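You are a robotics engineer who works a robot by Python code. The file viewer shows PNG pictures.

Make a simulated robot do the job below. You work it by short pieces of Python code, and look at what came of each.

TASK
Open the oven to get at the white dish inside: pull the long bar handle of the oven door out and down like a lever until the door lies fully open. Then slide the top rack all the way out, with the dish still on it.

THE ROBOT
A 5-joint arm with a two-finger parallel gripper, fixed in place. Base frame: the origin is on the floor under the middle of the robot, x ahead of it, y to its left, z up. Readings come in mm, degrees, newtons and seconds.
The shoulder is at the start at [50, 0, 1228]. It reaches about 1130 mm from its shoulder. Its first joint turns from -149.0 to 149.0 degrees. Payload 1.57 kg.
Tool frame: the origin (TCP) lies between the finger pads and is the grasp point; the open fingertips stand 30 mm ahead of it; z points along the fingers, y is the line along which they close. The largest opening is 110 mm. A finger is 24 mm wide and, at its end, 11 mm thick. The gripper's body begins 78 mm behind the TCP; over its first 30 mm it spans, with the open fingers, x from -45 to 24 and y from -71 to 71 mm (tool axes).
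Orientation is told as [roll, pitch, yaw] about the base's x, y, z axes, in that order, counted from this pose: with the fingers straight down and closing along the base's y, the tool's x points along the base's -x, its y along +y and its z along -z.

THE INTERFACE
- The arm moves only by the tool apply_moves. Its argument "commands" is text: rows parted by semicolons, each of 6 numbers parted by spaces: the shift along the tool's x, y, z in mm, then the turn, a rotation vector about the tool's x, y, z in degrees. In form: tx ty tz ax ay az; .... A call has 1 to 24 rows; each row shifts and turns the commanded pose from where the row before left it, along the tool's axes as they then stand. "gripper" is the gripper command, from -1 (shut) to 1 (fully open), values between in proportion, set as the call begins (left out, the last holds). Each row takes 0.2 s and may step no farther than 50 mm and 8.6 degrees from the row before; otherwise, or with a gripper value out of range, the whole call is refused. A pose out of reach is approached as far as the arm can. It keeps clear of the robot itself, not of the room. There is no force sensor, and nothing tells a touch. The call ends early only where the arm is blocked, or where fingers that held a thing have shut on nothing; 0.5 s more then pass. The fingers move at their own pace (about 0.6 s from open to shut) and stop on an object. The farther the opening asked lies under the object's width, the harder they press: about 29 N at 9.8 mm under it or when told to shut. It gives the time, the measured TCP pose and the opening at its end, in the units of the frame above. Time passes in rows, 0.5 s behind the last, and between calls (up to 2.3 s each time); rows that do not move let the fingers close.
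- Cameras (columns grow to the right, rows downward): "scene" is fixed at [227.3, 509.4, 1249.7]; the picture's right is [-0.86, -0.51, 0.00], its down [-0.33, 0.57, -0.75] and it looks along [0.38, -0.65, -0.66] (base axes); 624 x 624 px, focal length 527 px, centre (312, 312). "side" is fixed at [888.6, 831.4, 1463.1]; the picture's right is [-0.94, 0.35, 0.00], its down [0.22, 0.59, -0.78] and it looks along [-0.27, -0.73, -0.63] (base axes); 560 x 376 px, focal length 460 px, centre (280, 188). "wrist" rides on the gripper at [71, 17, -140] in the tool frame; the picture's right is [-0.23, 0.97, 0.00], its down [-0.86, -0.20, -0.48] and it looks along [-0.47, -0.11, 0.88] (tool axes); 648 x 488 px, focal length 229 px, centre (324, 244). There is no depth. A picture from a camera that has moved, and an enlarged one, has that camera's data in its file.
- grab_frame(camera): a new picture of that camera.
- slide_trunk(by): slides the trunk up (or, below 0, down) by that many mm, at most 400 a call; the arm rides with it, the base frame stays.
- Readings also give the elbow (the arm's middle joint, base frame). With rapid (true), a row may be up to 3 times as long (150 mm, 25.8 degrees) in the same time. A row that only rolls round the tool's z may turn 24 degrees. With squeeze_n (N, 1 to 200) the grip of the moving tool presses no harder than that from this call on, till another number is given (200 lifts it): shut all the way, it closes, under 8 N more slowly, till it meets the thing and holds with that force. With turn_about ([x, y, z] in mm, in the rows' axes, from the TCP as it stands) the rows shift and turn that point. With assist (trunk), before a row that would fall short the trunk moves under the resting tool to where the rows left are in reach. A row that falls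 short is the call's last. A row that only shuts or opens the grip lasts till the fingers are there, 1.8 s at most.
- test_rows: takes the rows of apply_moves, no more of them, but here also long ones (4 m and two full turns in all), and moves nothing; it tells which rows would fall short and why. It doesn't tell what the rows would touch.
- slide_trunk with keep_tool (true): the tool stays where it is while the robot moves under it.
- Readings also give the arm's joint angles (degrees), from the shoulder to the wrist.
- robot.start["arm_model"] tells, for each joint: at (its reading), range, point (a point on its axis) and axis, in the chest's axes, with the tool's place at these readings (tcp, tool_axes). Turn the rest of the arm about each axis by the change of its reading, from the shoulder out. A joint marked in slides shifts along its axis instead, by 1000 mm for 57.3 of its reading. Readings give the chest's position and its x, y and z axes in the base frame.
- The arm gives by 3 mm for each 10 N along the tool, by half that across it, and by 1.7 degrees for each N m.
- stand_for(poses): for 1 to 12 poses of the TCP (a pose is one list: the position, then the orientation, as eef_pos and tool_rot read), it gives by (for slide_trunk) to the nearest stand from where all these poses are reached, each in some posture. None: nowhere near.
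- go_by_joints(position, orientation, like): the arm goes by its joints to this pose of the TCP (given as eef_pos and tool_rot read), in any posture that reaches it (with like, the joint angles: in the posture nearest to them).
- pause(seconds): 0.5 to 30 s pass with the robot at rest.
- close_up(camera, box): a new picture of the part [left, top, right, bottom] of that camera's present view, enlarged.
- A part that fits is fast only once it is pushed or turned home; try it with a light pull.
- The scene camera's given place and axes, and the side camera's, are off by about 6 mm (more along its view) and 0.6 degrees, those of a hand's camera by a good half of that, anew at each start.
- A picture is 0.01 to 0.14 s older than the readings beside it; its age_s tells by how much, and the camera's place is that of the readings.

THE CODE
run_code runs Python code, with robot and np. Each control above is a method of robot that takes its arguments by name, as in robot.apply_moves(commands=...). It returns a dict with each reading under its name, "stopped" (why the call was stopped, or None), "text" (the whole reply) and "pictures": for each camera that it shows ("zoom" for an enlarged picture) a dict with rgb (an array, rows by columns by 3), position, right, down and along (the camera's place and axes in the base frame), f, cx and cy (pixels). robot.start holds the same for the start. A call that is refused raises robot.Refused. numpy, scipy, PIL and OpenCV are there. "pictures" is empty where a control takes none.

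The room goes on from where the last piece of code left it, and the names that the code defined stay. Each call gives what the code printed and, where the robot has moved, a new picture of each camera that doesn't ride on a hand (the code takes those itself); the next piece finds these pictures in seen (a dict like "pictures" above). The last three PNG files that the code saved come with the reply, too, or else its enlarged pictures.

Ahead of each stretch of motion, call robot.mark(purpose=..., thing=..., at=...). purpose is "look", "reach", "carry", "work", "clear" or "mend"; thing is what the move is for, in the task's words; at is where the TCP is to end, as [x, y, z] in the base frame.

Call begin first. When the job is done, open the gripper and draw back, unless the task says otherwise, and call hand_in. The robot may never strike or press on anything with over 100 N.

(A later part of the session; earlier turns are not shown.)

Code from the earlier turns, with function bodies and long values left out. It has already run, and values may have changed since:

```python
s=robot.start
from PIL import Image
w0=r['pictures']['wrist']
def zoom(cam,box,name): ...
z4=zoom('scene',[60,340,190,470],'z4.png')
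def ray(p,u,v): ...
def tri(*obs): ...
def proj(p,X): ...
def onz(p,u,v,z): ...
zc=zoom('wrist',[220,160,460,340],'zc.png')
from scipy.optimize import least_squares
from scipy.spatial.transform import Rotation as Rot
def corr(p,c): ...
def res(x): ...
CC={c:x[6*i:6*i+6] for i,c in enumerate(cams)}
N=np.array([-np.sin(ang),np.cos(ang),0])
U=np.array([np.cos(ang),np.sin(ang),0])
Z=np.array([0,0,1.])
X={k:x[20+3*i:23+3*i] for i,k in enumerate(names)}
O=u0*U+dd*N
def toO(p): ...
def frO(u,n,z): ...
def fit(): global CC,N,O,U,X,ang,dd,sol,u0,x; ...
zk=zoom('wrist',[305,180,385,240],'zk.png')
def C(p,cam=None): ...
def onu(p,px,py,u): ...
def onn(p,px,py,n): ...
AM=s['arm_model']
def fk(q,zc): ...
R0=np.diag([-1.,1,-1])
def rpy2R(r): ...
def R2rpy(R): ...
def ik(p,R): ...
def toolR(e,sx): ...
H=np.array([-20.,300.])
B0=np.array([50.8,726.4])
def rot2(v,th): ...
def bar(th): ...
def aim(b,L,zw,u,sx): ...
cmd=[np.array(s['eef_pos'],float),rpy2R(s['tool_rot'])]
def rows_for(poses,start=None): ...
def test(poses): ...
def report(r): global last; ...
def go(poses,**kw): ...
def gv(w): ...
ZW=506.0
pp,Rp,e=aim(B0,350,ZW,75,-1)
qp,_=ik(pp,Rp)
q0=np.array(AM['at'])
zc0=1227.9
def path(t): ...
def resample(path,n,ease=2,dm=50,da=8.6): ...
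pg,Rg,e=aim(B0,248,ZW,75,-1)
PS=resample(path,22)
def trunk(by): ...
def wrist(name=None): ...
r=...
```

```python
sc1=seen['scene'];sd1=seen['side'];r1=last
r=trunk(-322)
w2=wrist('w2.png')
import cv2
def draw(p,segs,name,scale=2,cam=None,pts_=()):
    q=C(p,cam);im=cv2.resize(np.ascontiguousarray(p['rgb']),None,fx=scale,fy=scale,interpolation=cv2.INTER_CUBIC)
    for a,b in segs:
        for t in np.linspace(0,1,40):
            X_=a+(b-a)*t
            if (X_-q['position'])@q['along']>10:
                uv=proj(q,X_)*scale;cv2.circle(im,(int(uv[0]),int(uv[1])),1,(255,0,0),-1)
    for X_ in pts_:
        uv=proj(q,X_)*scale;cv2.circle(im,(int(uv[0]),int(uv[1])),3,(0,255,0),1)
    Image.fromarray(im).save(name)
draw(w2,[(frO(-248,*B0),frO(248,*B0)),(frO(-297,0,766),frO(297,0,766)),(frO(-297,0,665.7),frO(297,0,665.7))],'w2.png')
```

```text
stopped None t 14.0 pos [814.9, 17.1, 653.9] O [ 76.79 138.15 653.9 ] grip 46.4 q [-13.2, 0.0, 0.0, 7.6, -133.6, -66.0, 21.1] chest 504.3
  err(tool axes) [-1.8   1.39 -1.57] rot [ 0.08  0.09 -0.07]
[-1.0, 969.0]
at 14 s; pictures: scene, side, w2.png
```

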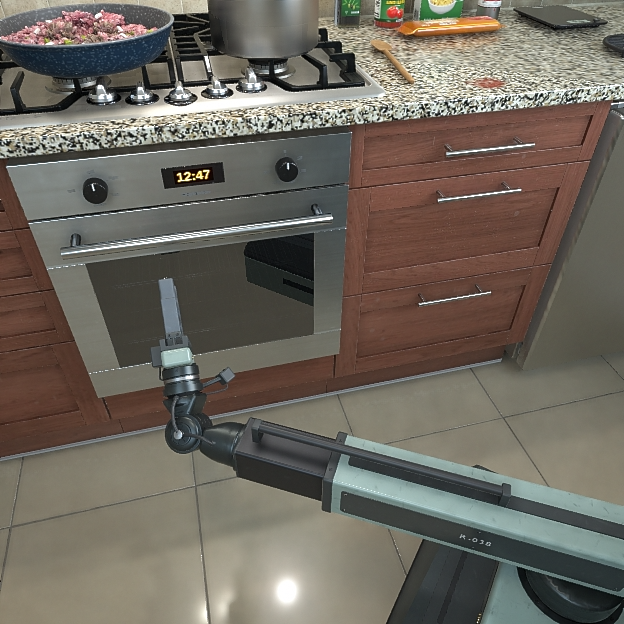

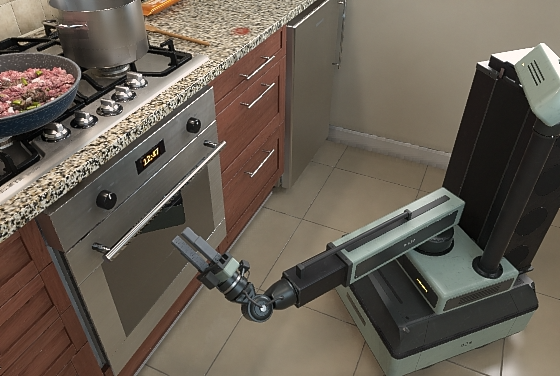

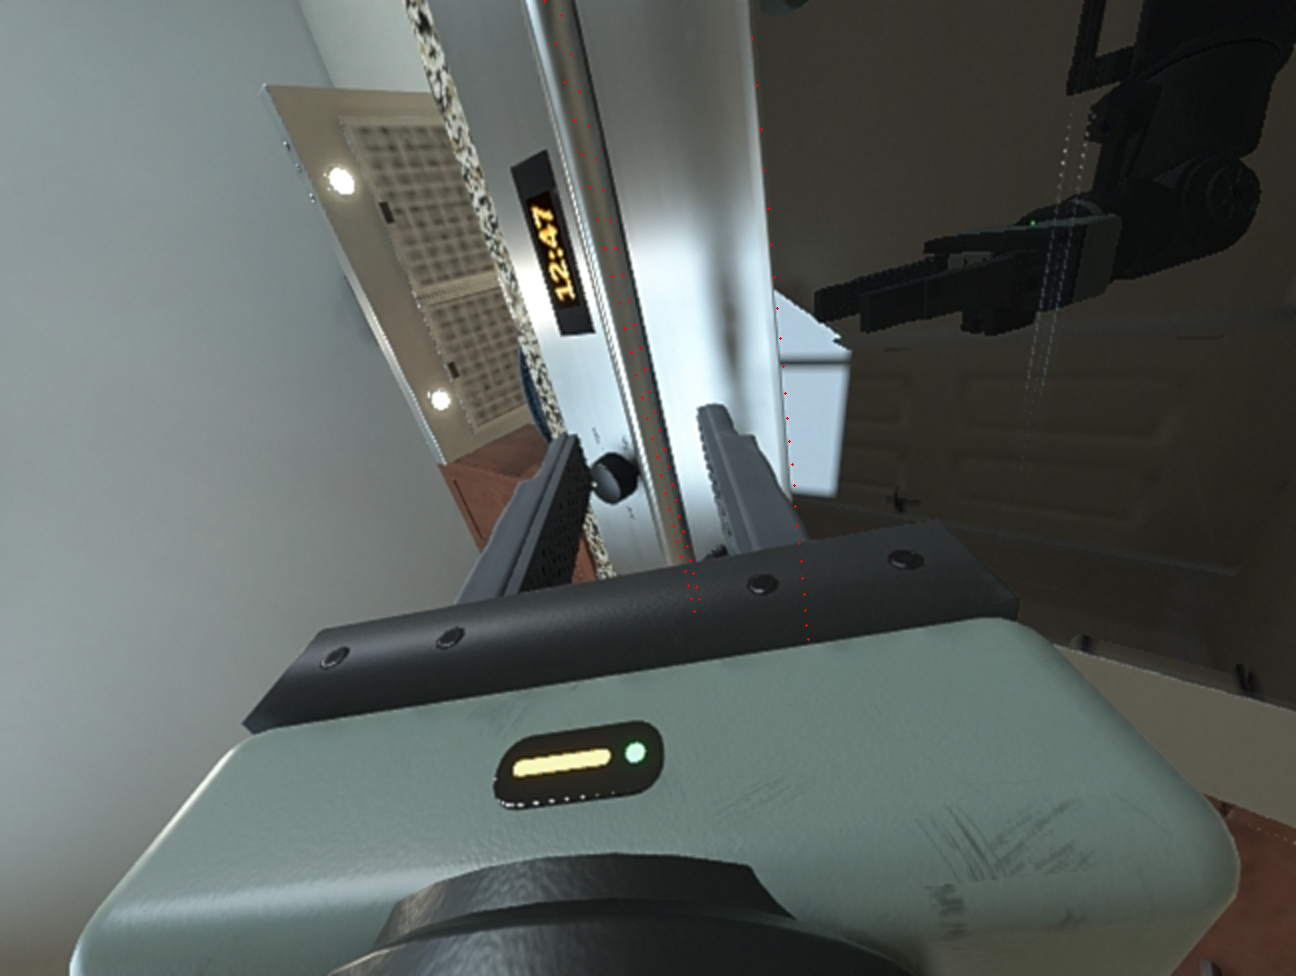

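```python
import re
def probe(dv):
    c,_=rows_for([(cmd[0]+dv,cmd[1])]);t=robot.test_rows(commands=c)['text']
    m=re.search(r'short by ([\d.]+) mm and ([\d.]+)',t);return (float(m.group(1)),float(m.group(2))) if m else t
for d in(2,4,6,10,20): print(d,probe(d*Z),probe(-d*Z))
print(cmd[0],(cmd[0]-238*cmd[1][:,2]))
```

```text
2 every row is in reach every row is in reach
4 (4.0, 0.0) (3.0, 0.0)
6 (6.0, 0.0) (5.0, 0.0)
10 (10.0, 0.0) (9.0, 0.0)
20 (20.0, 0.0) (19.0, 0.0)
[813.87  15.58 655.97] [683.53 146.74 506.13]
at 14 s; pictures: scene, side
```

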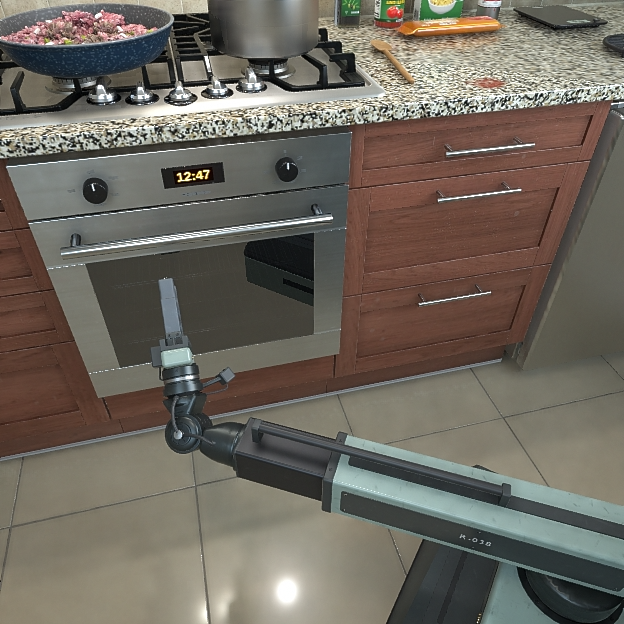

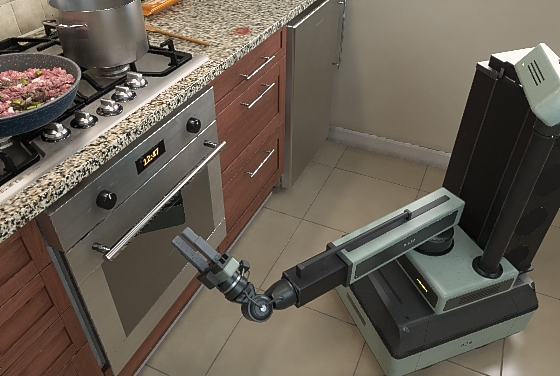

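```python
def sync():
    cmd[0]=np.array(last['eef_pos'],float);cmd[1]=rpy2R(last['tool_rot'])
    print('wrist z',(cmd[0]-238*cmd[1][:,2])[2])
sync()
print(fk(last['joint angles'],last['chest position'][2])[0],last['chest position'],last['chest axes'])
ZW=504.2
cmd[0][2]+=ZW+0.4-(cmd[0]-238*cmd[1][:,2])[2]
UG=76.
def path(t): return aim(B0,350+(247-350)*t,ZW,UG,-1)[:2]
PS=resample(path,9,ease=2)
c,mx=rows_for(PS);tt=robot.test_rows(commands=c)['text'];print(mx,tt,ik(*PS[-1]))
if 'every row' in tt:
    r=go(PS)
    w3=wrist()
    draw(w3,[(frO(-248,*B0),frO(248,*B0)),(frO(-297,0,766),frO(297,0,766)),(frO(-297,0,665.7),frO(297,0,665.7))],'w3.png')
```

```text
wrist z 503.7991578313539
[815.54  17.82 654.44] [0.2, -1.1, 504.3] [[1.0, 0.0, -0.0001], [0.0, 1.0, 0.0], [0.0001, 0.0, 1.0]]
[np.float64(19.527640061537408), np.float64(3.4405655932490946)] every row is in reach (array([  -2.38,    0.  ,    0.  ,   13.21, -160.29,  -72.86,   39.44]), np.float64(504.00000000000006))
stopped None t 16.4 pos [873.0, -41.6, 719.7] O [ 76.62  55.56 719.7 ] grip 46.4 q [-2.4, 0.0, 0.0, 13.2, -160.3, -72.7, 39.5] chest 504.6
  err(tool axes) [-0.62 -1.36  0.89] rot [-0.1  -0.13  0.03]
at 16 s; pictures: scene, side, w3.png
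```

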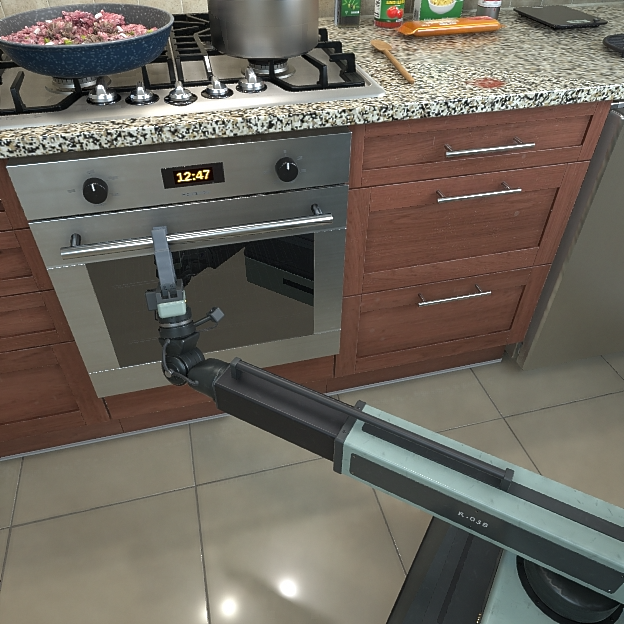

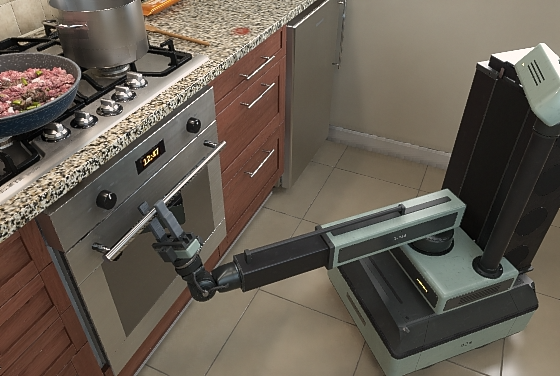

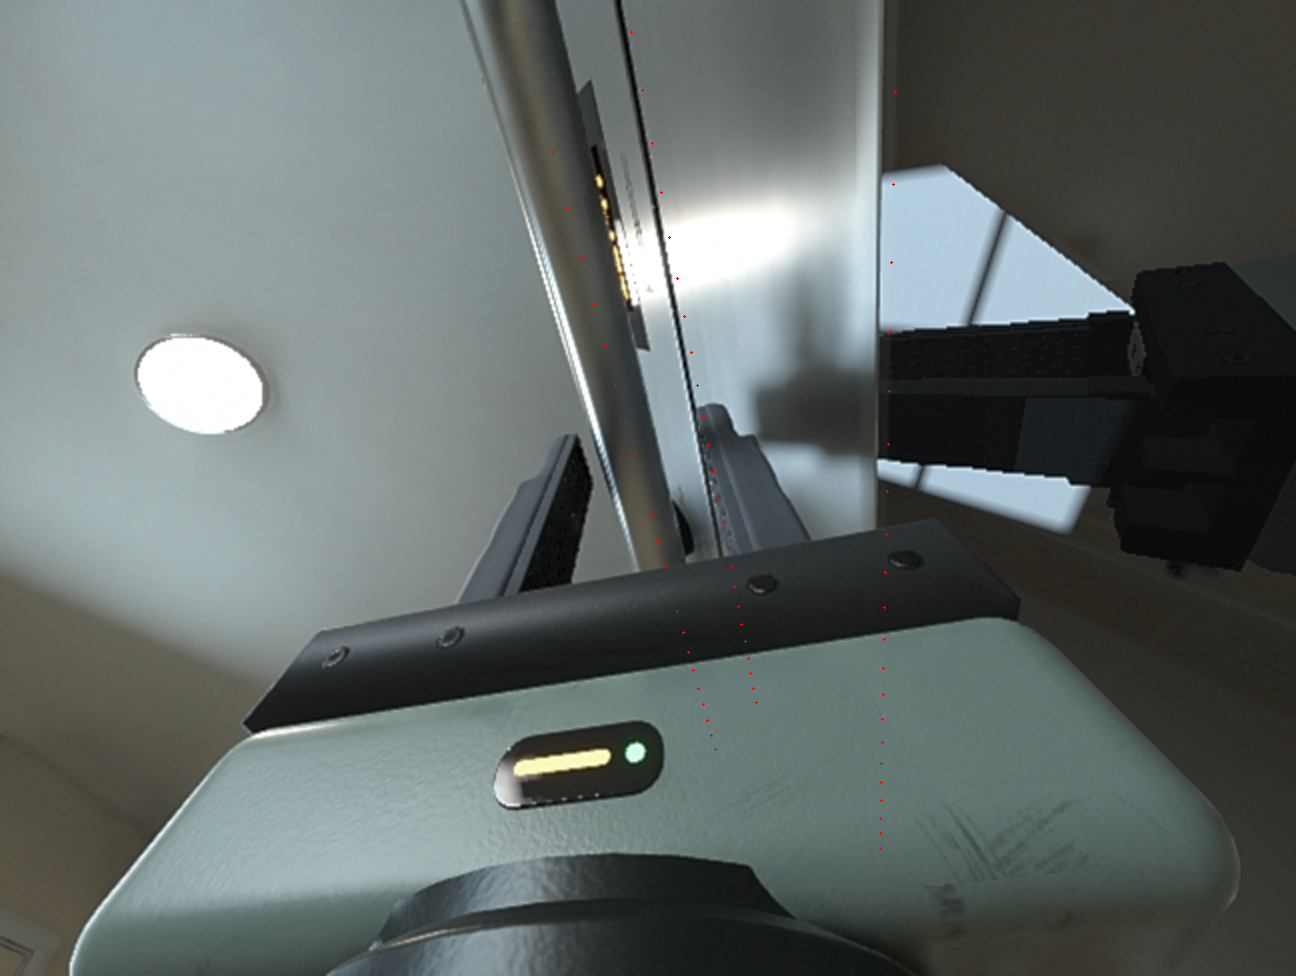

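```python
r=go([tuple(cmd)],gripper=-1)
w4=wrist();r4=last
H=np.array([-20.,320.]);LG=247.
robot.mark(purpose='work',thing='long bar handle of the oven door',at=[round(float(v),1) for v in aim(bar(74),LG,ZW,UG,-1)[0]])
def path(t): return aim(bar(15*t),LG,ZW,UG,-1)[:2]
PS=resample(path,10,ease=3)
c,mx=rows_for(PS);tt=robot.test_rows(commands=c)['text'];print(mx,tt)
if 'every row' in tt and 15<r['grip_width']<26:
    r=go(PS)
    w5=wrist('w5.png');r5=last
```

```text
stopped None t 17.2 pos [871.6, -40.6, 719.8] O [ 76.34  57.26 719.8 ] grip 21.9 q [-2.5, 0.0, 0.0, 13.1, -160.4, -72.8, 39.5] chest 504.7
  err(tool axes) [-0.34 -2.93  0.24] rot [-0.   -0.21  0.21]
[np.float64(14.72206104047665), np.float64(2.0515263695172887)] every row is in reach
stopped None t 19.6 pos [800.2, 30.8, 691.3] O [ 76.01 158.23 691.3 ] grip 21.9 q [-12.1, 0.0, 0.0, 7.9, -145.7, -69.8, 26.6] chest 506.5
  err(tool axes) [-0.01 -1.71  3.77] rot [ 0.71 -0.19  0.08]
at 20 s; pictures: scene, side, w5.png
```

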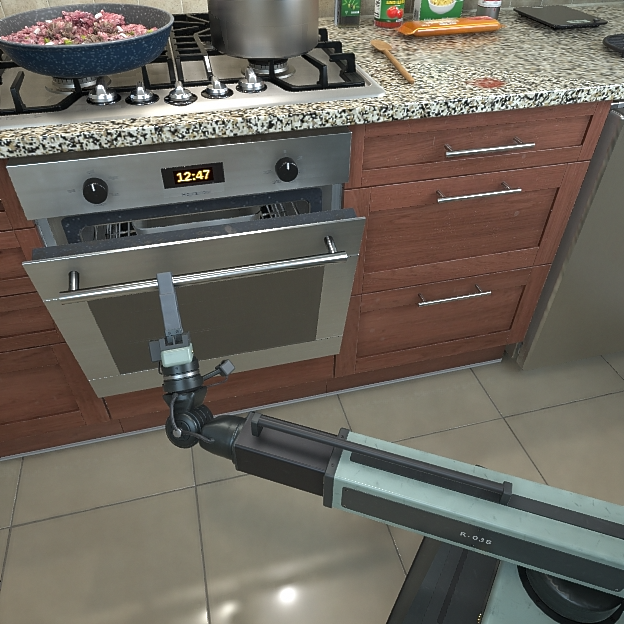

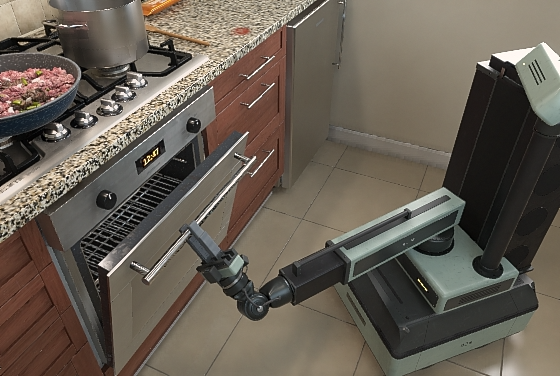

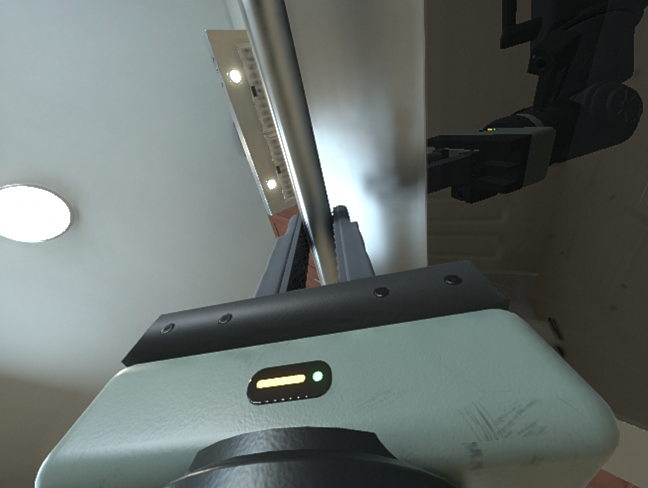

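```python
def zoom(cam,box,name):
    p=robot.close_up(camera=cam,box=box)['pictures']['zoom'];p['cam']=cam
    Image.fromarray(p['rgb']).save(name);return p
a1=zoom('scene',[10,230,140,360],'a1.png')
a2=zoom('scene',[260,180,390,310],'a2.png')
a4=zoom('scene',[60,340,190,470],'a4.png')
```

```text
at 20 s; pictures: a1.png, a2.png, a4.png
```

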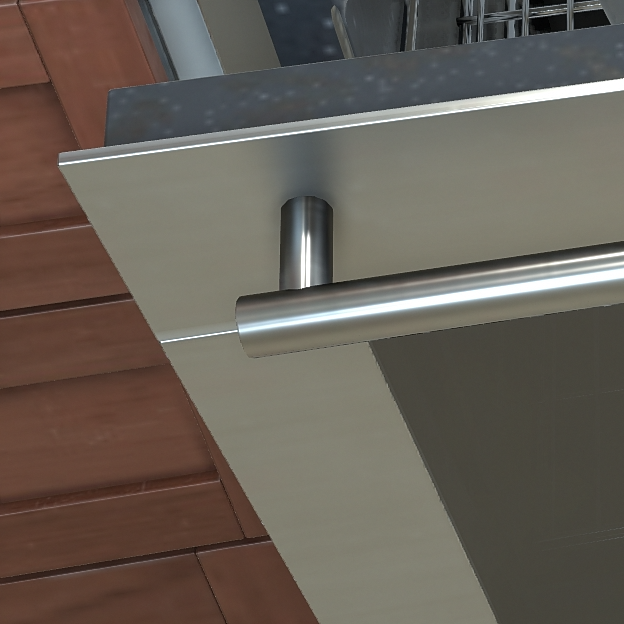

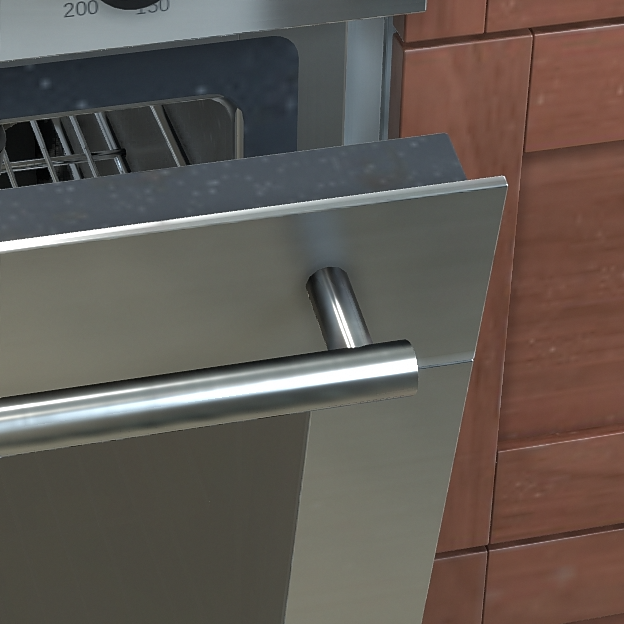

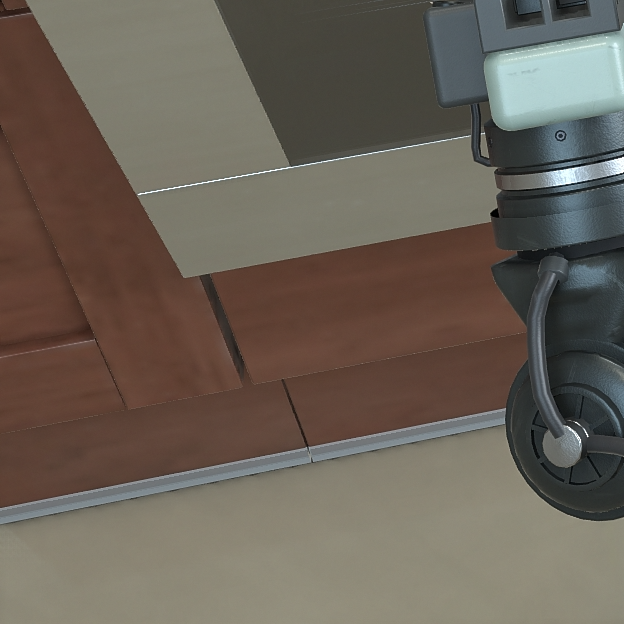

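```python
a5=zoom('scene',[270,290,400,420],'a5.png')
a7=zoom('side',[80,235,192,310],'a7.png')
a8=zoom('side',[180,115,292,190],'a8.png')
```

```text
at 20 s; pictures: a5.png, a7.png, a8.png
```

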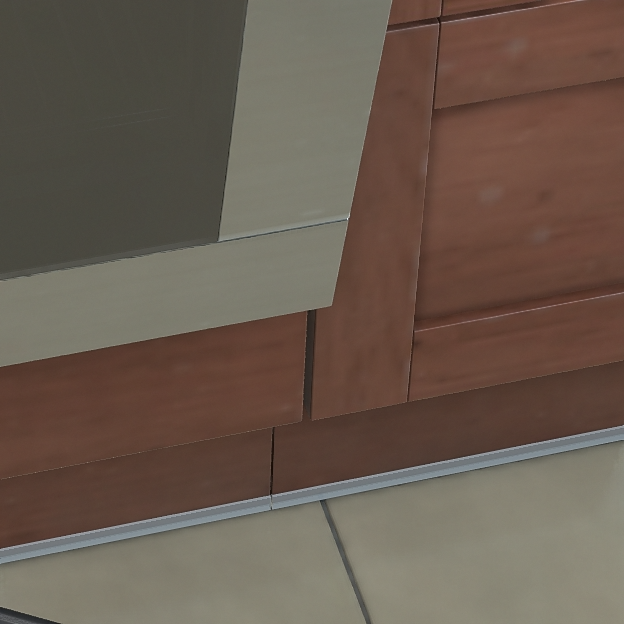

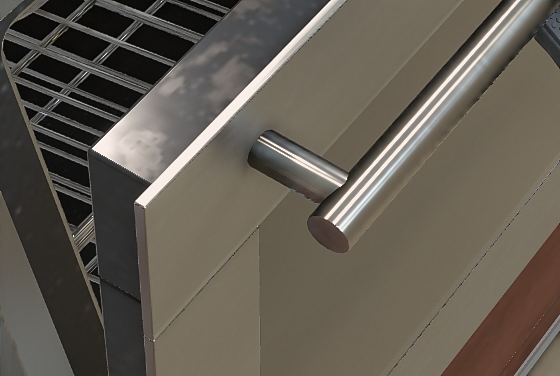

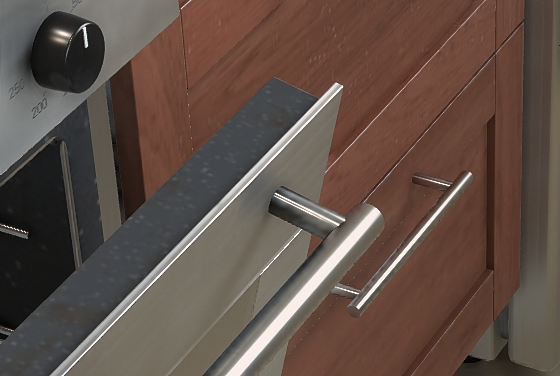

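```python
ob2={'doorTL':[(a1,59,164),(a7,143,207)],'doorTR':[(a2,507,184),(a8,343,86)],'barL':[(a1,246,327),(a7,328,234)],'barR':[(a2,413,367),(a8,371,217)],
'seamL':[(a1,162,342),(a7,153,342)],'glassTL':[(a7,259,226)],'glassBL':[(a4,289,166)],'glassBR':[(a5,218,241)],'seamBR':[(a5,348,218)],'doorBR':[(a5,332,305)]}
def doorpt(k,h,th):
    q=toO(X[k]);return frO(q[0],*(h+rot2(q[1:]-h,th)))
def rs(v): return np.concatenate([proj(C(p),doorpt(k,v[:2],v[2]))-[a,b] for k in ob2 for p,a,b in ob2[k]])
so=least_squares(rs,[0,290,14]);print(so.x,np.round(so.fun,1))
for k in ob2:
    if len(ob2[k])>1:
        x_,e=tri(*[(C(p),a,b) for p,a,b in ob2[k]]);print(k,toO(x_),e)
for o in([(a1,108,90),(a7,89,148)],[(a2,446,133),(a8,275,76)]):
    x_,e=tri(*[(C(p),a,b) for p,a,b in o]);q=toO(x_);print('inner corner closed',q[0],so.x[:2]+rot2(q[1:]-so.x[:2],-so.x[2]),e)
H=so.x[:2].copy();th=so.x[2]
R=rpy2R(last['tool_rot']);print('bar',bar(th),'in tool',R.T@(frO(UG,*bar(th))-last['eef_pos']))
R=rpy2R(r4['tool_rot']);print('at grasp in tool',R.T@(frO(UG,*bar(0))-r4['eef_pos']))
```

```text
[ -4.69 294.69  13.29] [-1.   0.2  1.2 -0.8 -1.2  0.7 -0.7 -0.8 -1.1  0.5 -0.9 -0.7 -0.9  1.7 -1.3  0.  -1.6  0.9  1.  -1.8 -1.3 -0.4  1.2  0.1  0.1 -0.3  0.8  0.5 -1.1
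  0.1]
doorTL [296.58 107.17 751.8 ] [0.1, 0.1]
doorTR [-296.88  108.61  752.29] [0.4, 0.4]
barL [246.84 148.15 701.99] [0.3, 0.3]
barR [-248.52  149.93  702.81] [0.4, 0.4]
seamL [296.81  83.99 653.49] [0.5, 0.5]
inner corner closed 284.2625284800009 [-37.88 761.  ] [0.1, 0.1]
inner corner closed -284.0882678488976 [-36.91 761.03] [0.0, 0.0]
bar [148.52 702.1 ] in tool [ 0.06  0.75 14.5 ]
at grasp in tool [0.38 2.92 8.76]
at 20 s; pictures: none, as the robot has not moved
```

```python
q=C(zc,'wrist');p0=np.array([471.3,-354.8,990.1])
for a,b in[(458,97),(478,88),(497,90),(512,105),(527,124),(537,127),(566,126),(577,141),(603,155),(648,200)]:
    o,d=ray(q,a,b);o=R0.T@(o-p0);d=R0.T@d;print(o+d*(12-o[0])/d[0])
q=C(w0,'wrist')
for a,b in[(470,244),(484,256)]:
    o,d=ray(q,a,b);o=R0.T@(o-p0);d=R0.T@d;print(o+d*(12-o[0])/d[0])
def dpt(v,th): return H+rot2(np.array(v,float)-H,th)
for th in(70,72,73,74,75,76):
    p,R,e=aim(bar(th),251,ZW,UG,-1)
    print(th,round(e,1),'top edge in tool',R.T@(frO(UG,*dpt([0,766.1],th))-p),ik(p,R)[0])
```

```text
[12.   54.79 26.18]
[12.   61.19 29.8 ]
[12.   64.89 24.91]
[12.   64.65 11.85]
[12.   63.65 -1.83]
[12.  64.9 -4.7]
[12.   70.21 -7.49]
[ 12.    69.05 -16.14]
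[ 12.    70.51 -24.79]
[ 12.    69.23 -44.39]
[ 12.    68.52 -53.94]
[ 12.    68.52 -63.58]
70 27.0 top edge in tool [  0.   -45.57 -32.6 ] [-42.59   0.     0.     1.97 -62.97 -88.01  -1.01]
72 30.9 top edge in tool [  0.   -40.66 -37.04] [-42.05   0.     0.     1.98 -59.08 -87.63  -1.42]
73 32.9 top edge in tool [ -0.   -37.98 -39.1 ] [-41.71   0.     0.     1.99 -57.06 -87.39  -1.69]
74 35.0 top edge in tool [ -0.   -35.14 -41.06] [-41.32   0.     0.     2.   -54.98 -87.13  -2.01]
75 37.1 top edge in tool [  0.   -32.14 -42.89] [-40.86   0.     0.     2.02 -52.84 -86.85  -2.39]
76 39.3 top edge in tool [  0.   -28.98 -44.59] [-40.35   0.     0.     2.04 -50.63 -86.55  -2.83]
at 20 s; pictures: none, as the robot has not moved
```

```python
def barb(th,bias):
    b=bar(th);d=(b-H)/np.linalg.norm(b-H);return b+bias*d
th0=13.4
def path(t):
    th=th0+(44-th0)*t
    L=np.interp(th,[th0,35,44],[252.5,243,245]);bias=np.interp(th,[th0,16.5,32,44],[-3,2,2,-0.5])
    return aim(barb(th,bias),L,ZW,UG,-1)[:2]
print(path(0)[0]-cmd[0])
PS=resample(path,14,ease=2)
c,mx=rows_for(PS);tt=robot.test_rows(commands=c)['text'];print(mx,tt)
if 'every row' in tt:
    r=go(PS)
    w6=wrist('w6.png');r6=last
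    b1=zoom('side',[150,150,400,376],'b1.png')
```

```text
[ 1.28 -1.29  0.49]
[np.float64(18.95758852089051), np.float64(3.26106121496623)] every row is in reach
stopped None t 22.9 pos [665.3, 164.6, 573.5] O [ 74.63 348.23 573.5 ] grip 21.7 q [-35.7, 0.0, 0.0, 2.3, -106.5, -80.9, 2.6] chest 506.1
  err(tool axes) [  1.37 -10.31  -4.25] rot [ 1.7  -0.37  0.1 ]
at 23 s; pictures: scene, side, w6.png, b1.png
```

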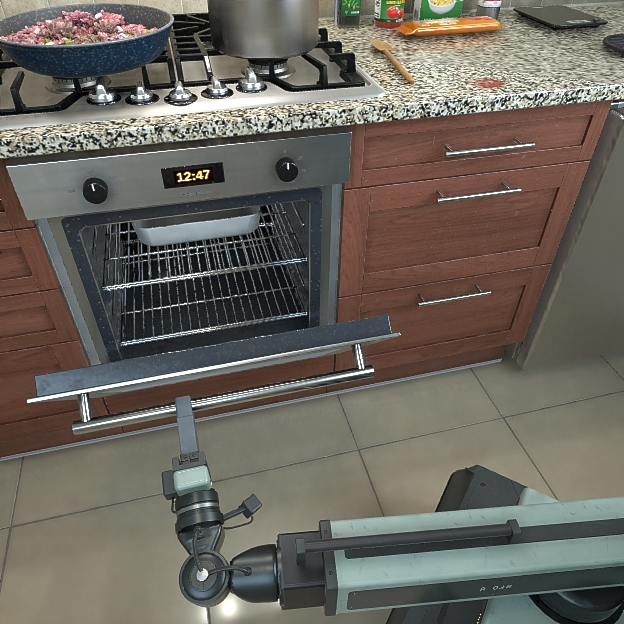

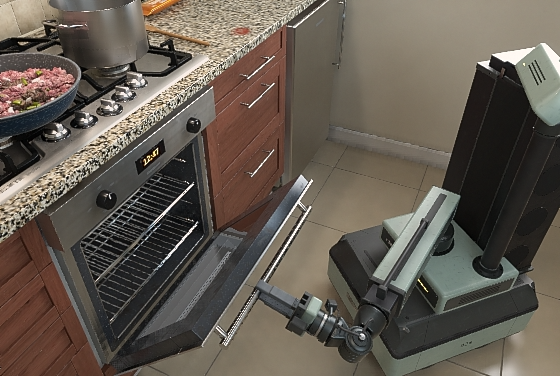

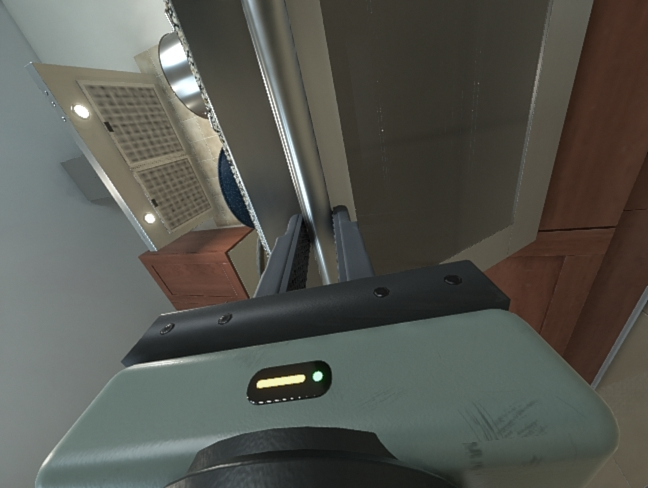

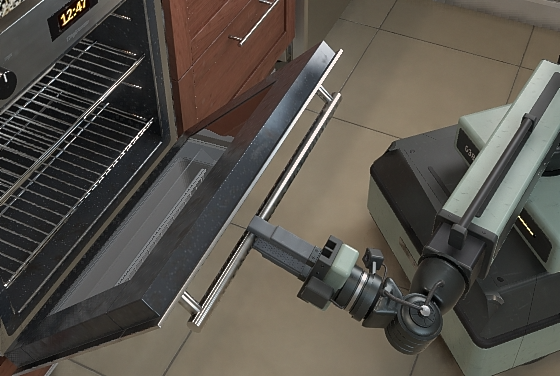

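```python
b2=zoom('scene',[10,340,140,470],'b2.png')
b3=zoom('scene',[290,280,420,410],'b3.png')
b4=zoom('side',[180,285,292,360],'b4.png')
b5=zoom('side',[245,160,357,235],'b5.png')
Image.fromarray(np.vstack([b4['rgb'],b5['rgb']])).save('b45.png')
import os;os.remove('b4.png');os.remove('b5.png')
print(w6['position'],np.array(last['eef_pos'])+rpy2R(last['tool_rot'])@(R0.T@(w0['position']-s['eef_pos'])))
```

```text
[523.5 205.3 518.2] [522.4  204.48 518.71]
at 23 s; pictures: b2.png, b3.png, b45.png
```

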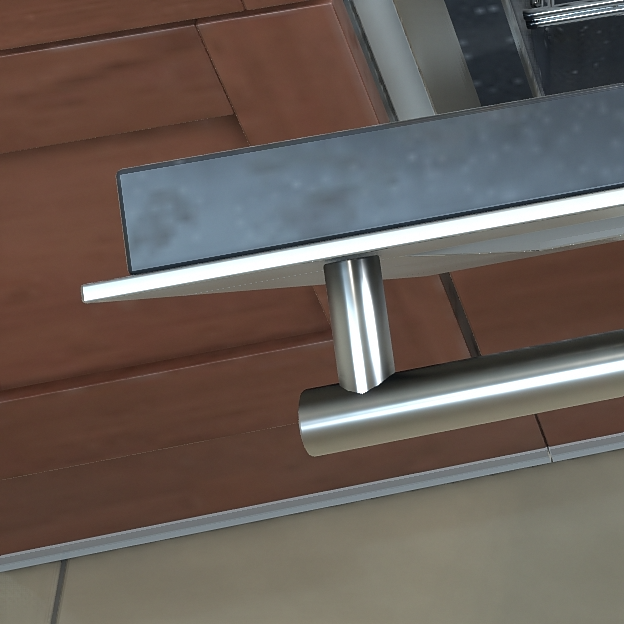

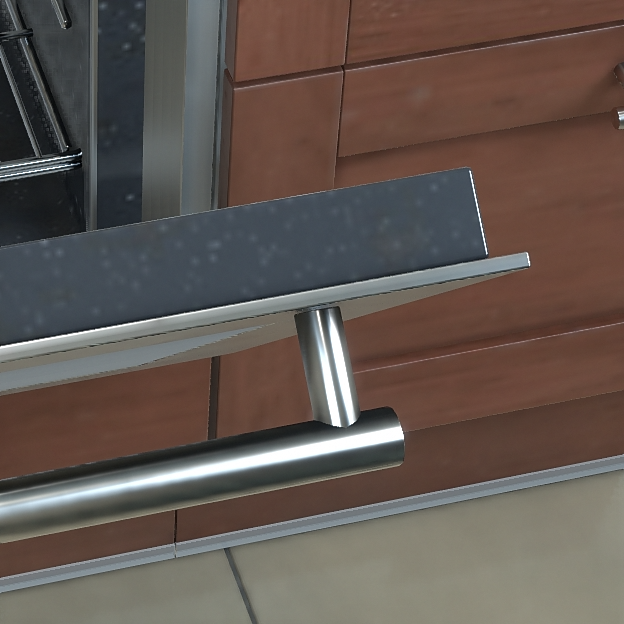

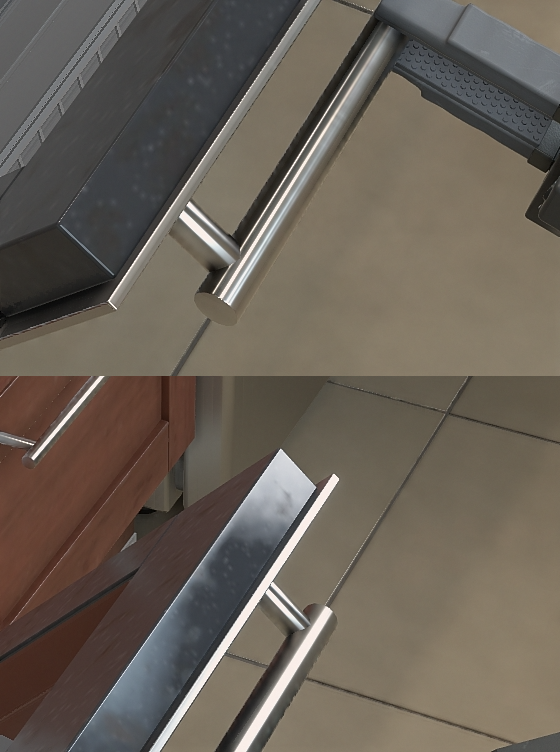

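```python
ob3={'doorTL':[(b2,83,304),(b4,116,311)],'doorTR':[(b3,530,267),(b5,339,104)],'barL':[(b2,309,423),(b4,215,308)],'barR':[(b3,397,436),(b5,320,242)],'doorBL':[(b2,424,277)],'doorBR':[(b3,236,353)]}
X['doorBL']=frO(*onn(C(z4),184,277,0));print(toO(X['doorBL']))
def rs(v): return np.concatenate([proj(C(p),doorpt(k,v[:2],v[2+i]))-[a,b] for i,ob in enumerate((ob2,ob3)) for k in ob for p,a,b in ob[k]])
so=least_squares(rs,[0,290,14,43]);print(so.x,np.round(so.fun,1))
for k in ob3:
    if len(ob3[k])>1:
        x_,e=tri(*[(C(p),a,b) for p,a,b in ob3[k]]);print(k,toO(x_),e)
H=so.x[:2].copy();th=so.x[3]
R=rpy2R(last['tool_rot']);print('bar',bar(th),'in tool',R.T@(frO(UG,*bar(th))-last['eef_pos']), 'in cmd',cmd[1].T@(frO(UG,*bar(th))-cmd[0]))
R=rpy2R(r5['tool_rot']);print('r5',R.T@(frO(UG,*bar(so.x[2]))-r5['eef_pos']))
print(ik(*cmd),fk(last['joint angles'],last['chest position'][2])[0],last['chest position'],last['chest axes'])
for d in(10,): print(d,probe(d*Z),probe(-d*Z))
b6=zoom('side',[235,265,347,340],'b6.png')
b7=zoom('scene',[140,380,244,484],'b7.png')
```

```text
[298.15   0.   289.96]
[ -5.5  292.76  13.21  41.8 ] [-0.9  0.2  1.  -0.8 -1.4  0.7 -0.9 -0.7 -1.1  0.5 -1.1 -0.7 -1.   1.7 -1.4  0.1 -1.5  1.1  1.  -1.6 -1.2 -0.2  1.3  0.9  0.2  0.4  1.   1.2 -0.8
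  1.  -0.3 -1.7  0.  -2.9 -3.   1.9  0.1 -0.9 -1.9  0.3 -0.  -0.7 -1.1  3.5  2.2 -1.1  2.  -1.2 -2.3 -0.3]
doorTL [296.9  313.94 640.94] [0.2, 0.2]
doorTR [-297.93  313.55  640.85] [0.7, 0.7]
barL [246.81 324.83 577.98] [0.2, 0.2]
barR [-249.59  324.04  576.58] [0.7, 0.7]
bar [325.52 578.49] in tool [-1.22  1.62 23.2 ] in cmd [ 0.   -9.38 18.98]
r5 [ 0.06  0.85 14.52]
(array([ -35.24,    0.  ,    0.  ,    2.39, -104.9 ,  -80.74,    2.45]), np.float64(503.99999999999994)) [666.91 165.83 573.05] [-0.5, 2.2, 506.1] [[1.0, 0.0, 0.0019], [0.0, 1.0, -0.0004], [-0.0019, 0.0004, 1.0]]
10 (9.0, 0.0) (9.0, 0.0)
at 23 s; pictures: scene, side, b6.png, b7.png
```

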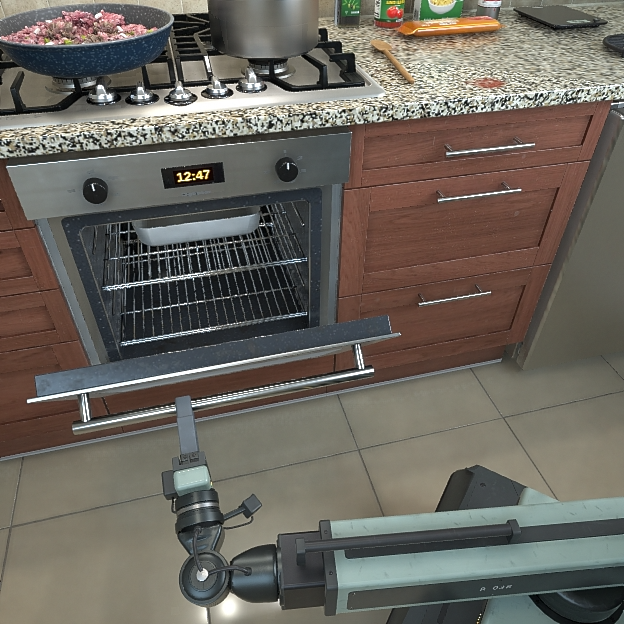

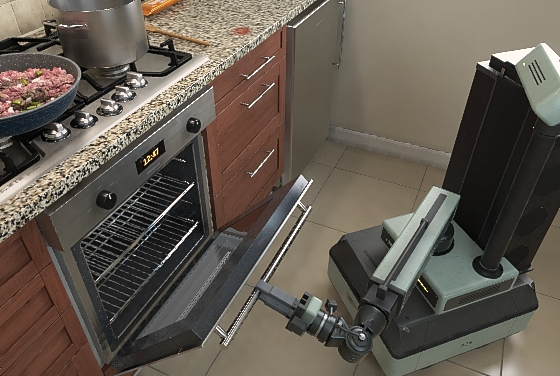

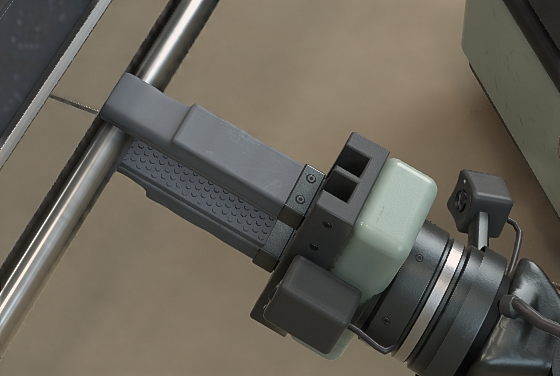

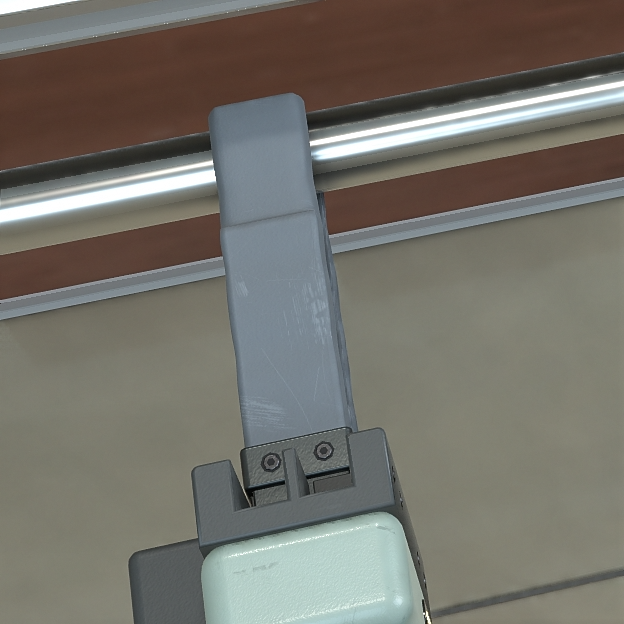

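```python
for rr in(r4,r5,r6): print(rr['chest position'],rr['chest axes'])
R=rpy2R(last['tool_rot'])
bnow=toO(np.array(last['eef_pos'])+23.2*R[:,2])[1:]-np.array([0.5,1.0]);print(bnow,bar(41.8))
PS=[aim(bnow-np.array([0,2.]),255,ZW,UG,-1)[:2]]+[aim(bnow,L,ZW,UG,-1)[:2] for L in(250,243,237)]
for p,R_ in PS: print(cmd[1].T@(p-cmd[0]))
robot.mark(purpose='mend',thing='long bar handle of the oven door',at=[round(float(v),1) for v in PS[-1][0]])
r=go(PS,gripper=gv(27))
print(r['chest position'],r['chest axes'])
r7=last;w7=wrist()
c1=zoom('side',[235,265,347,340],'c1.png')
c2=zoom('scene',[10,340,140,470],'c2.png')
c3=zoom('wrist',[240,180,400,300],'c3.png')
```

```text
[-0.2, -1.0, 504.7] [[1.0, 0.0, 0.0009], [0.0, 1.0, -0.0003], [-0.0009, 0.0003, 1.0]]
[-0.6, 2.1, 506.5] [[1.0, 0.0, 0.0021], [0.0, 1.0, -0.0002], [-0.0021, 0.0002, 1.0]]
[-0.5, 2.2, 506.1] [[1.0, 0.0, 0.0019], [0.0, 1.0, -0.0004], [-0.0019, 0.0004, 1.0]]
[325.47 579.05] [325.51 578.5 ]
[ 0.   -7.41  1.67]
[ 0.   -9.34  7.18]
[ 0.   -9.63 14.18]
[ 0.   -9.97 20.17]
stopped None t 23.9 pos [682.8, 148.8, 578.2] O [ 75.91 324.68 578.2 ] grip 27.1 q [-33.1, 0.0, 0.0, 2.6, -108.5, -78.6, 3.7] chest 506.1
  err(tool axes) [ 0.09  1.06 -0.52] rot [-0.31 -0.27  0.09]
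[-0.2, 0.4, 506.1] [[1.0, 0.0, -0.0002], [0.0, 1.0, -0.0001], [0.0002, 0.0001, 1.0]]
at 24 s; pictures: scene, side, c1.png, c2.png, c3.png
```

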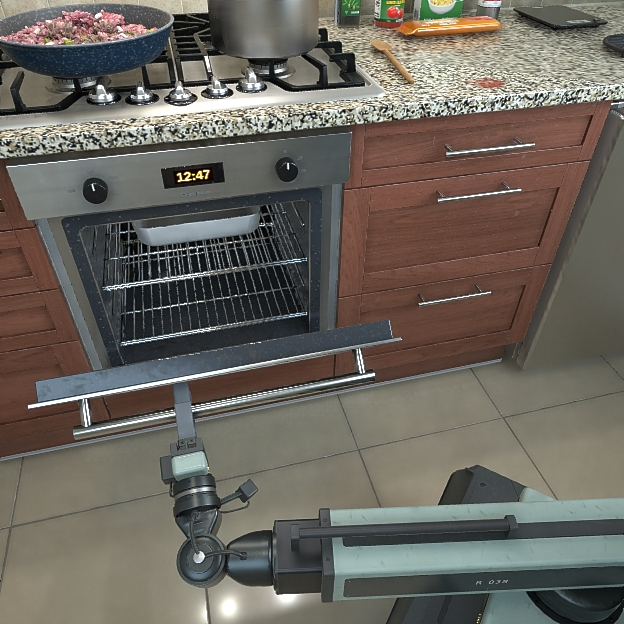

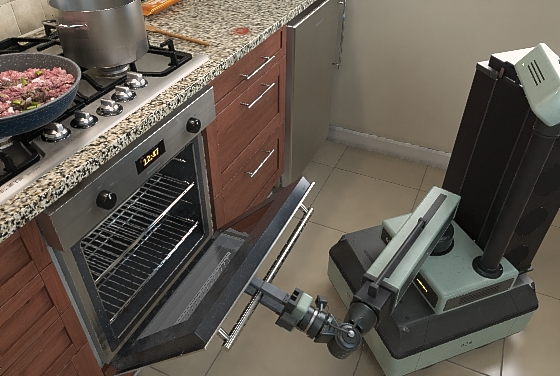

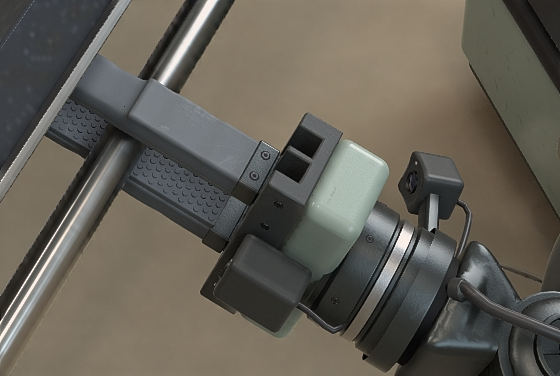

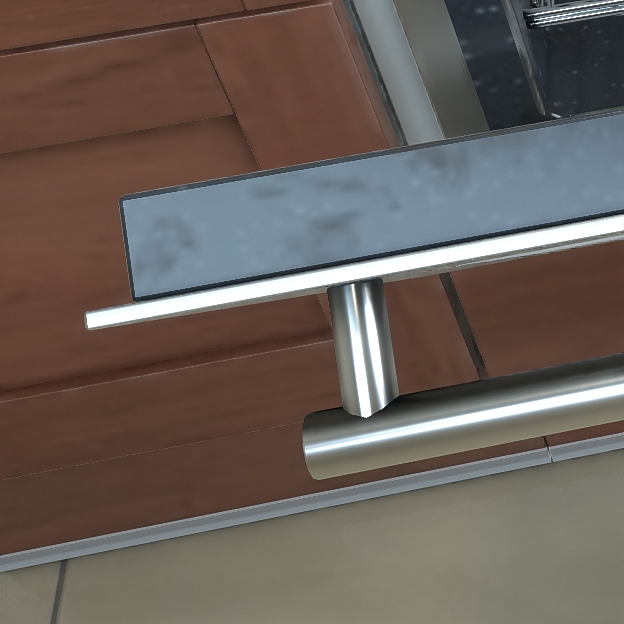

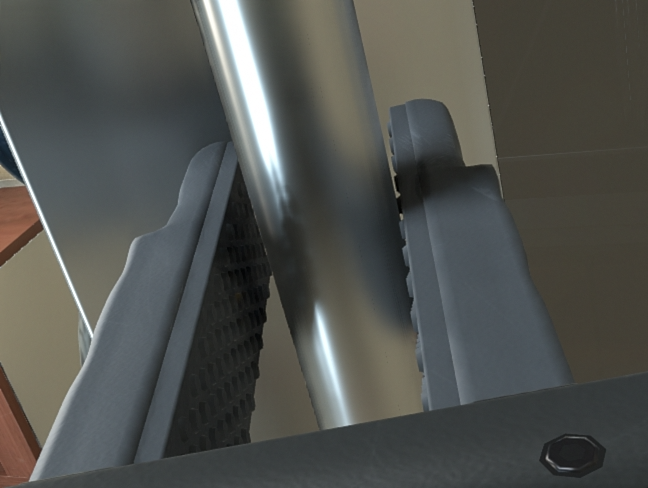

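```python
def doorang(ob,t0):
    so=least_squares(lambda v:np.concatenate([proj(C(p),doorpt(k,H,v[0]))-[a,b] for k in ob for p,a,b in ob[k]]),[t0]);print(so.x,np.round(so.fun,1));return so.x[0]
th=doorang({'doorTL':[(c2,87,331)],'barL':[(c2,313,446)]},43)
R=rpy2R(last['tool_rot']);print('in tool',R.T@(frO(UG,*bar(th))-last['eef_pos']), 'in cmd',cmd[1].T@(frO(UG,*bar(th))-cmd[0]))
th0=41.8
def path(t):
    th=th0+(74-th0)*t
    return aim(bar(th),np.interp(th,[th0,74],[237,251]),ZW+0.5,UG,-1)[:2]
PS=resample(path,16,ease=3)
c,mx=rows_for(PS);tt=robot.test_rows(commands=c)['text'];print(mx,tt)
if 'every row' in tt:
    robot.mark(purpose='work',thing='long bar handle of the oven door',at=[round(float(v),1) for v in PS[-1][0]])
    r=go(PS);print(r['chest position'],r['chest axes'])
    w8=wrist('w8.png');r8=last
    d1=zoom('side',[170,240,370,376],'d1.png')
    d2=zoom('scene',[60,450,190,580],'d2.png')
```

```text
[42.85] [-0.6 -0.8 -1.7  1.3]
in tool [-0.12  3.68 -7.54] in cmd [ 0.    4.69 -8.08]
[np.float64(20.700071884749605), np.float64(4.0109960206179)] every row is in reach
stopped None t 27.6 pos [605.0, 228.9, 365.9] O [ 77.18 436.34 365.9 ] grip 27.2 q [-41.0, 0.0, 0.0, 2.0, -54.1, -86.9, -2.1] chest 506.1
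  err(tool axes) [-1.18 -0.75  0.79] rot [-0.08  0.01  0.01]
[-0.2, 0.5, 506.1] [[1.0, 0.0, -0.0002], [0.0, 1.0, -0.0001], [0.0002, 0.0001, 1.0]]
at 28 s; pictures: scene, side, w8.png, d1.png, d2.png
```

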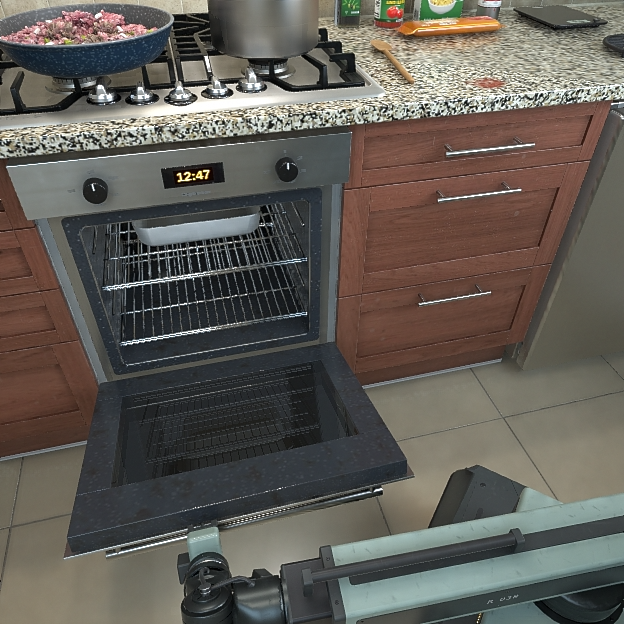

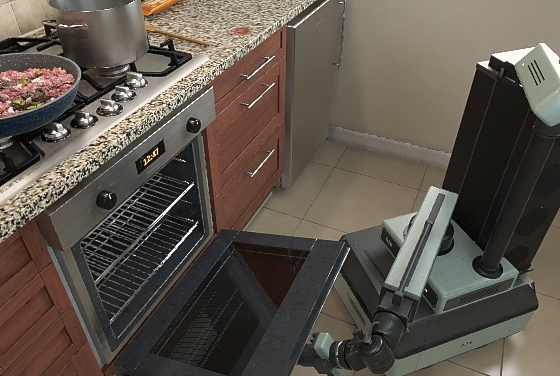

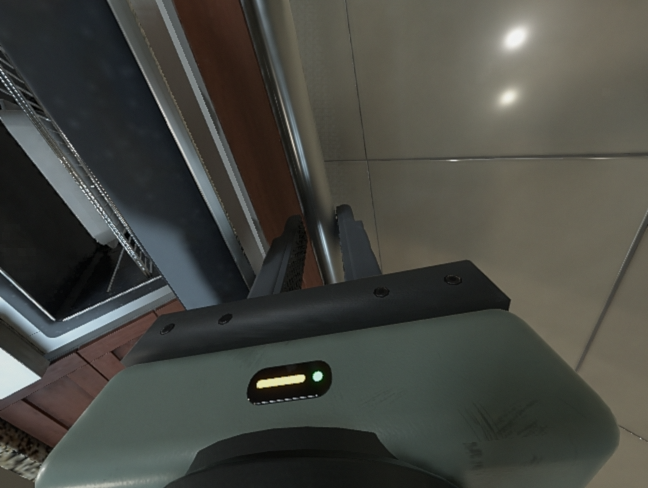

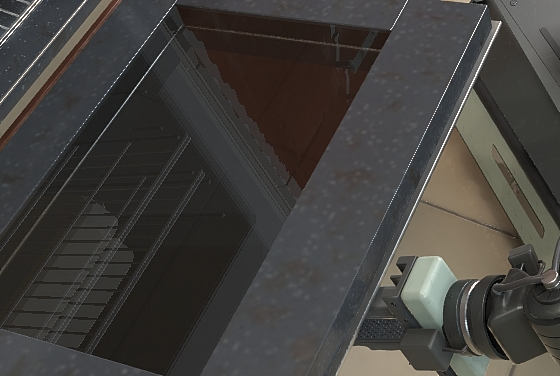

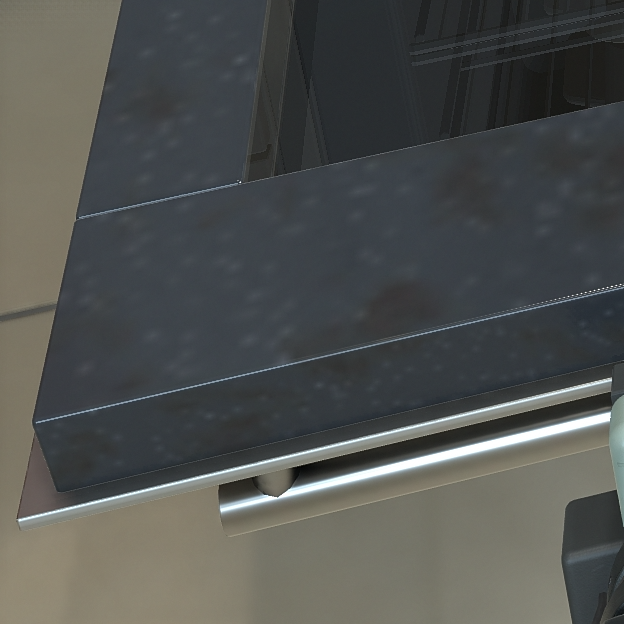

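```python
X['inL']=frO(284.2,-37.4,761);X['inR']=frO(-284.2,-37.4,761)
th=doorang({'doorTL':[(d2,20,530)],'barL':[(d2,226,508)],'inL':[(d2,34,423)]},74)
R=rpy2R(last['tool_rot']);print('bar in tool',R.T@(frO(UG,*bar(th))-last['eef_pos']),'edge',R.T@(frO(UG,*dpt([0,766.1],th))-last['eef_pos']))
e1=zoom('wrist',[240,180,400,300],'e1.png')
e2=zoom('scene',[70,170,330,430],'e2.png')
e3=zoom('side',[60,150,270,330],'e3.png')
```

```text
[74.07] [ 0.9 -0.5 -0.4 -5.6 -0.8  4.2]
bar in tool [ 1.18  1.24 12.47] edge [  1.18 -33.04 -42.14]
at 28 s; pictures: e1.png, e2.png, e3.png
```

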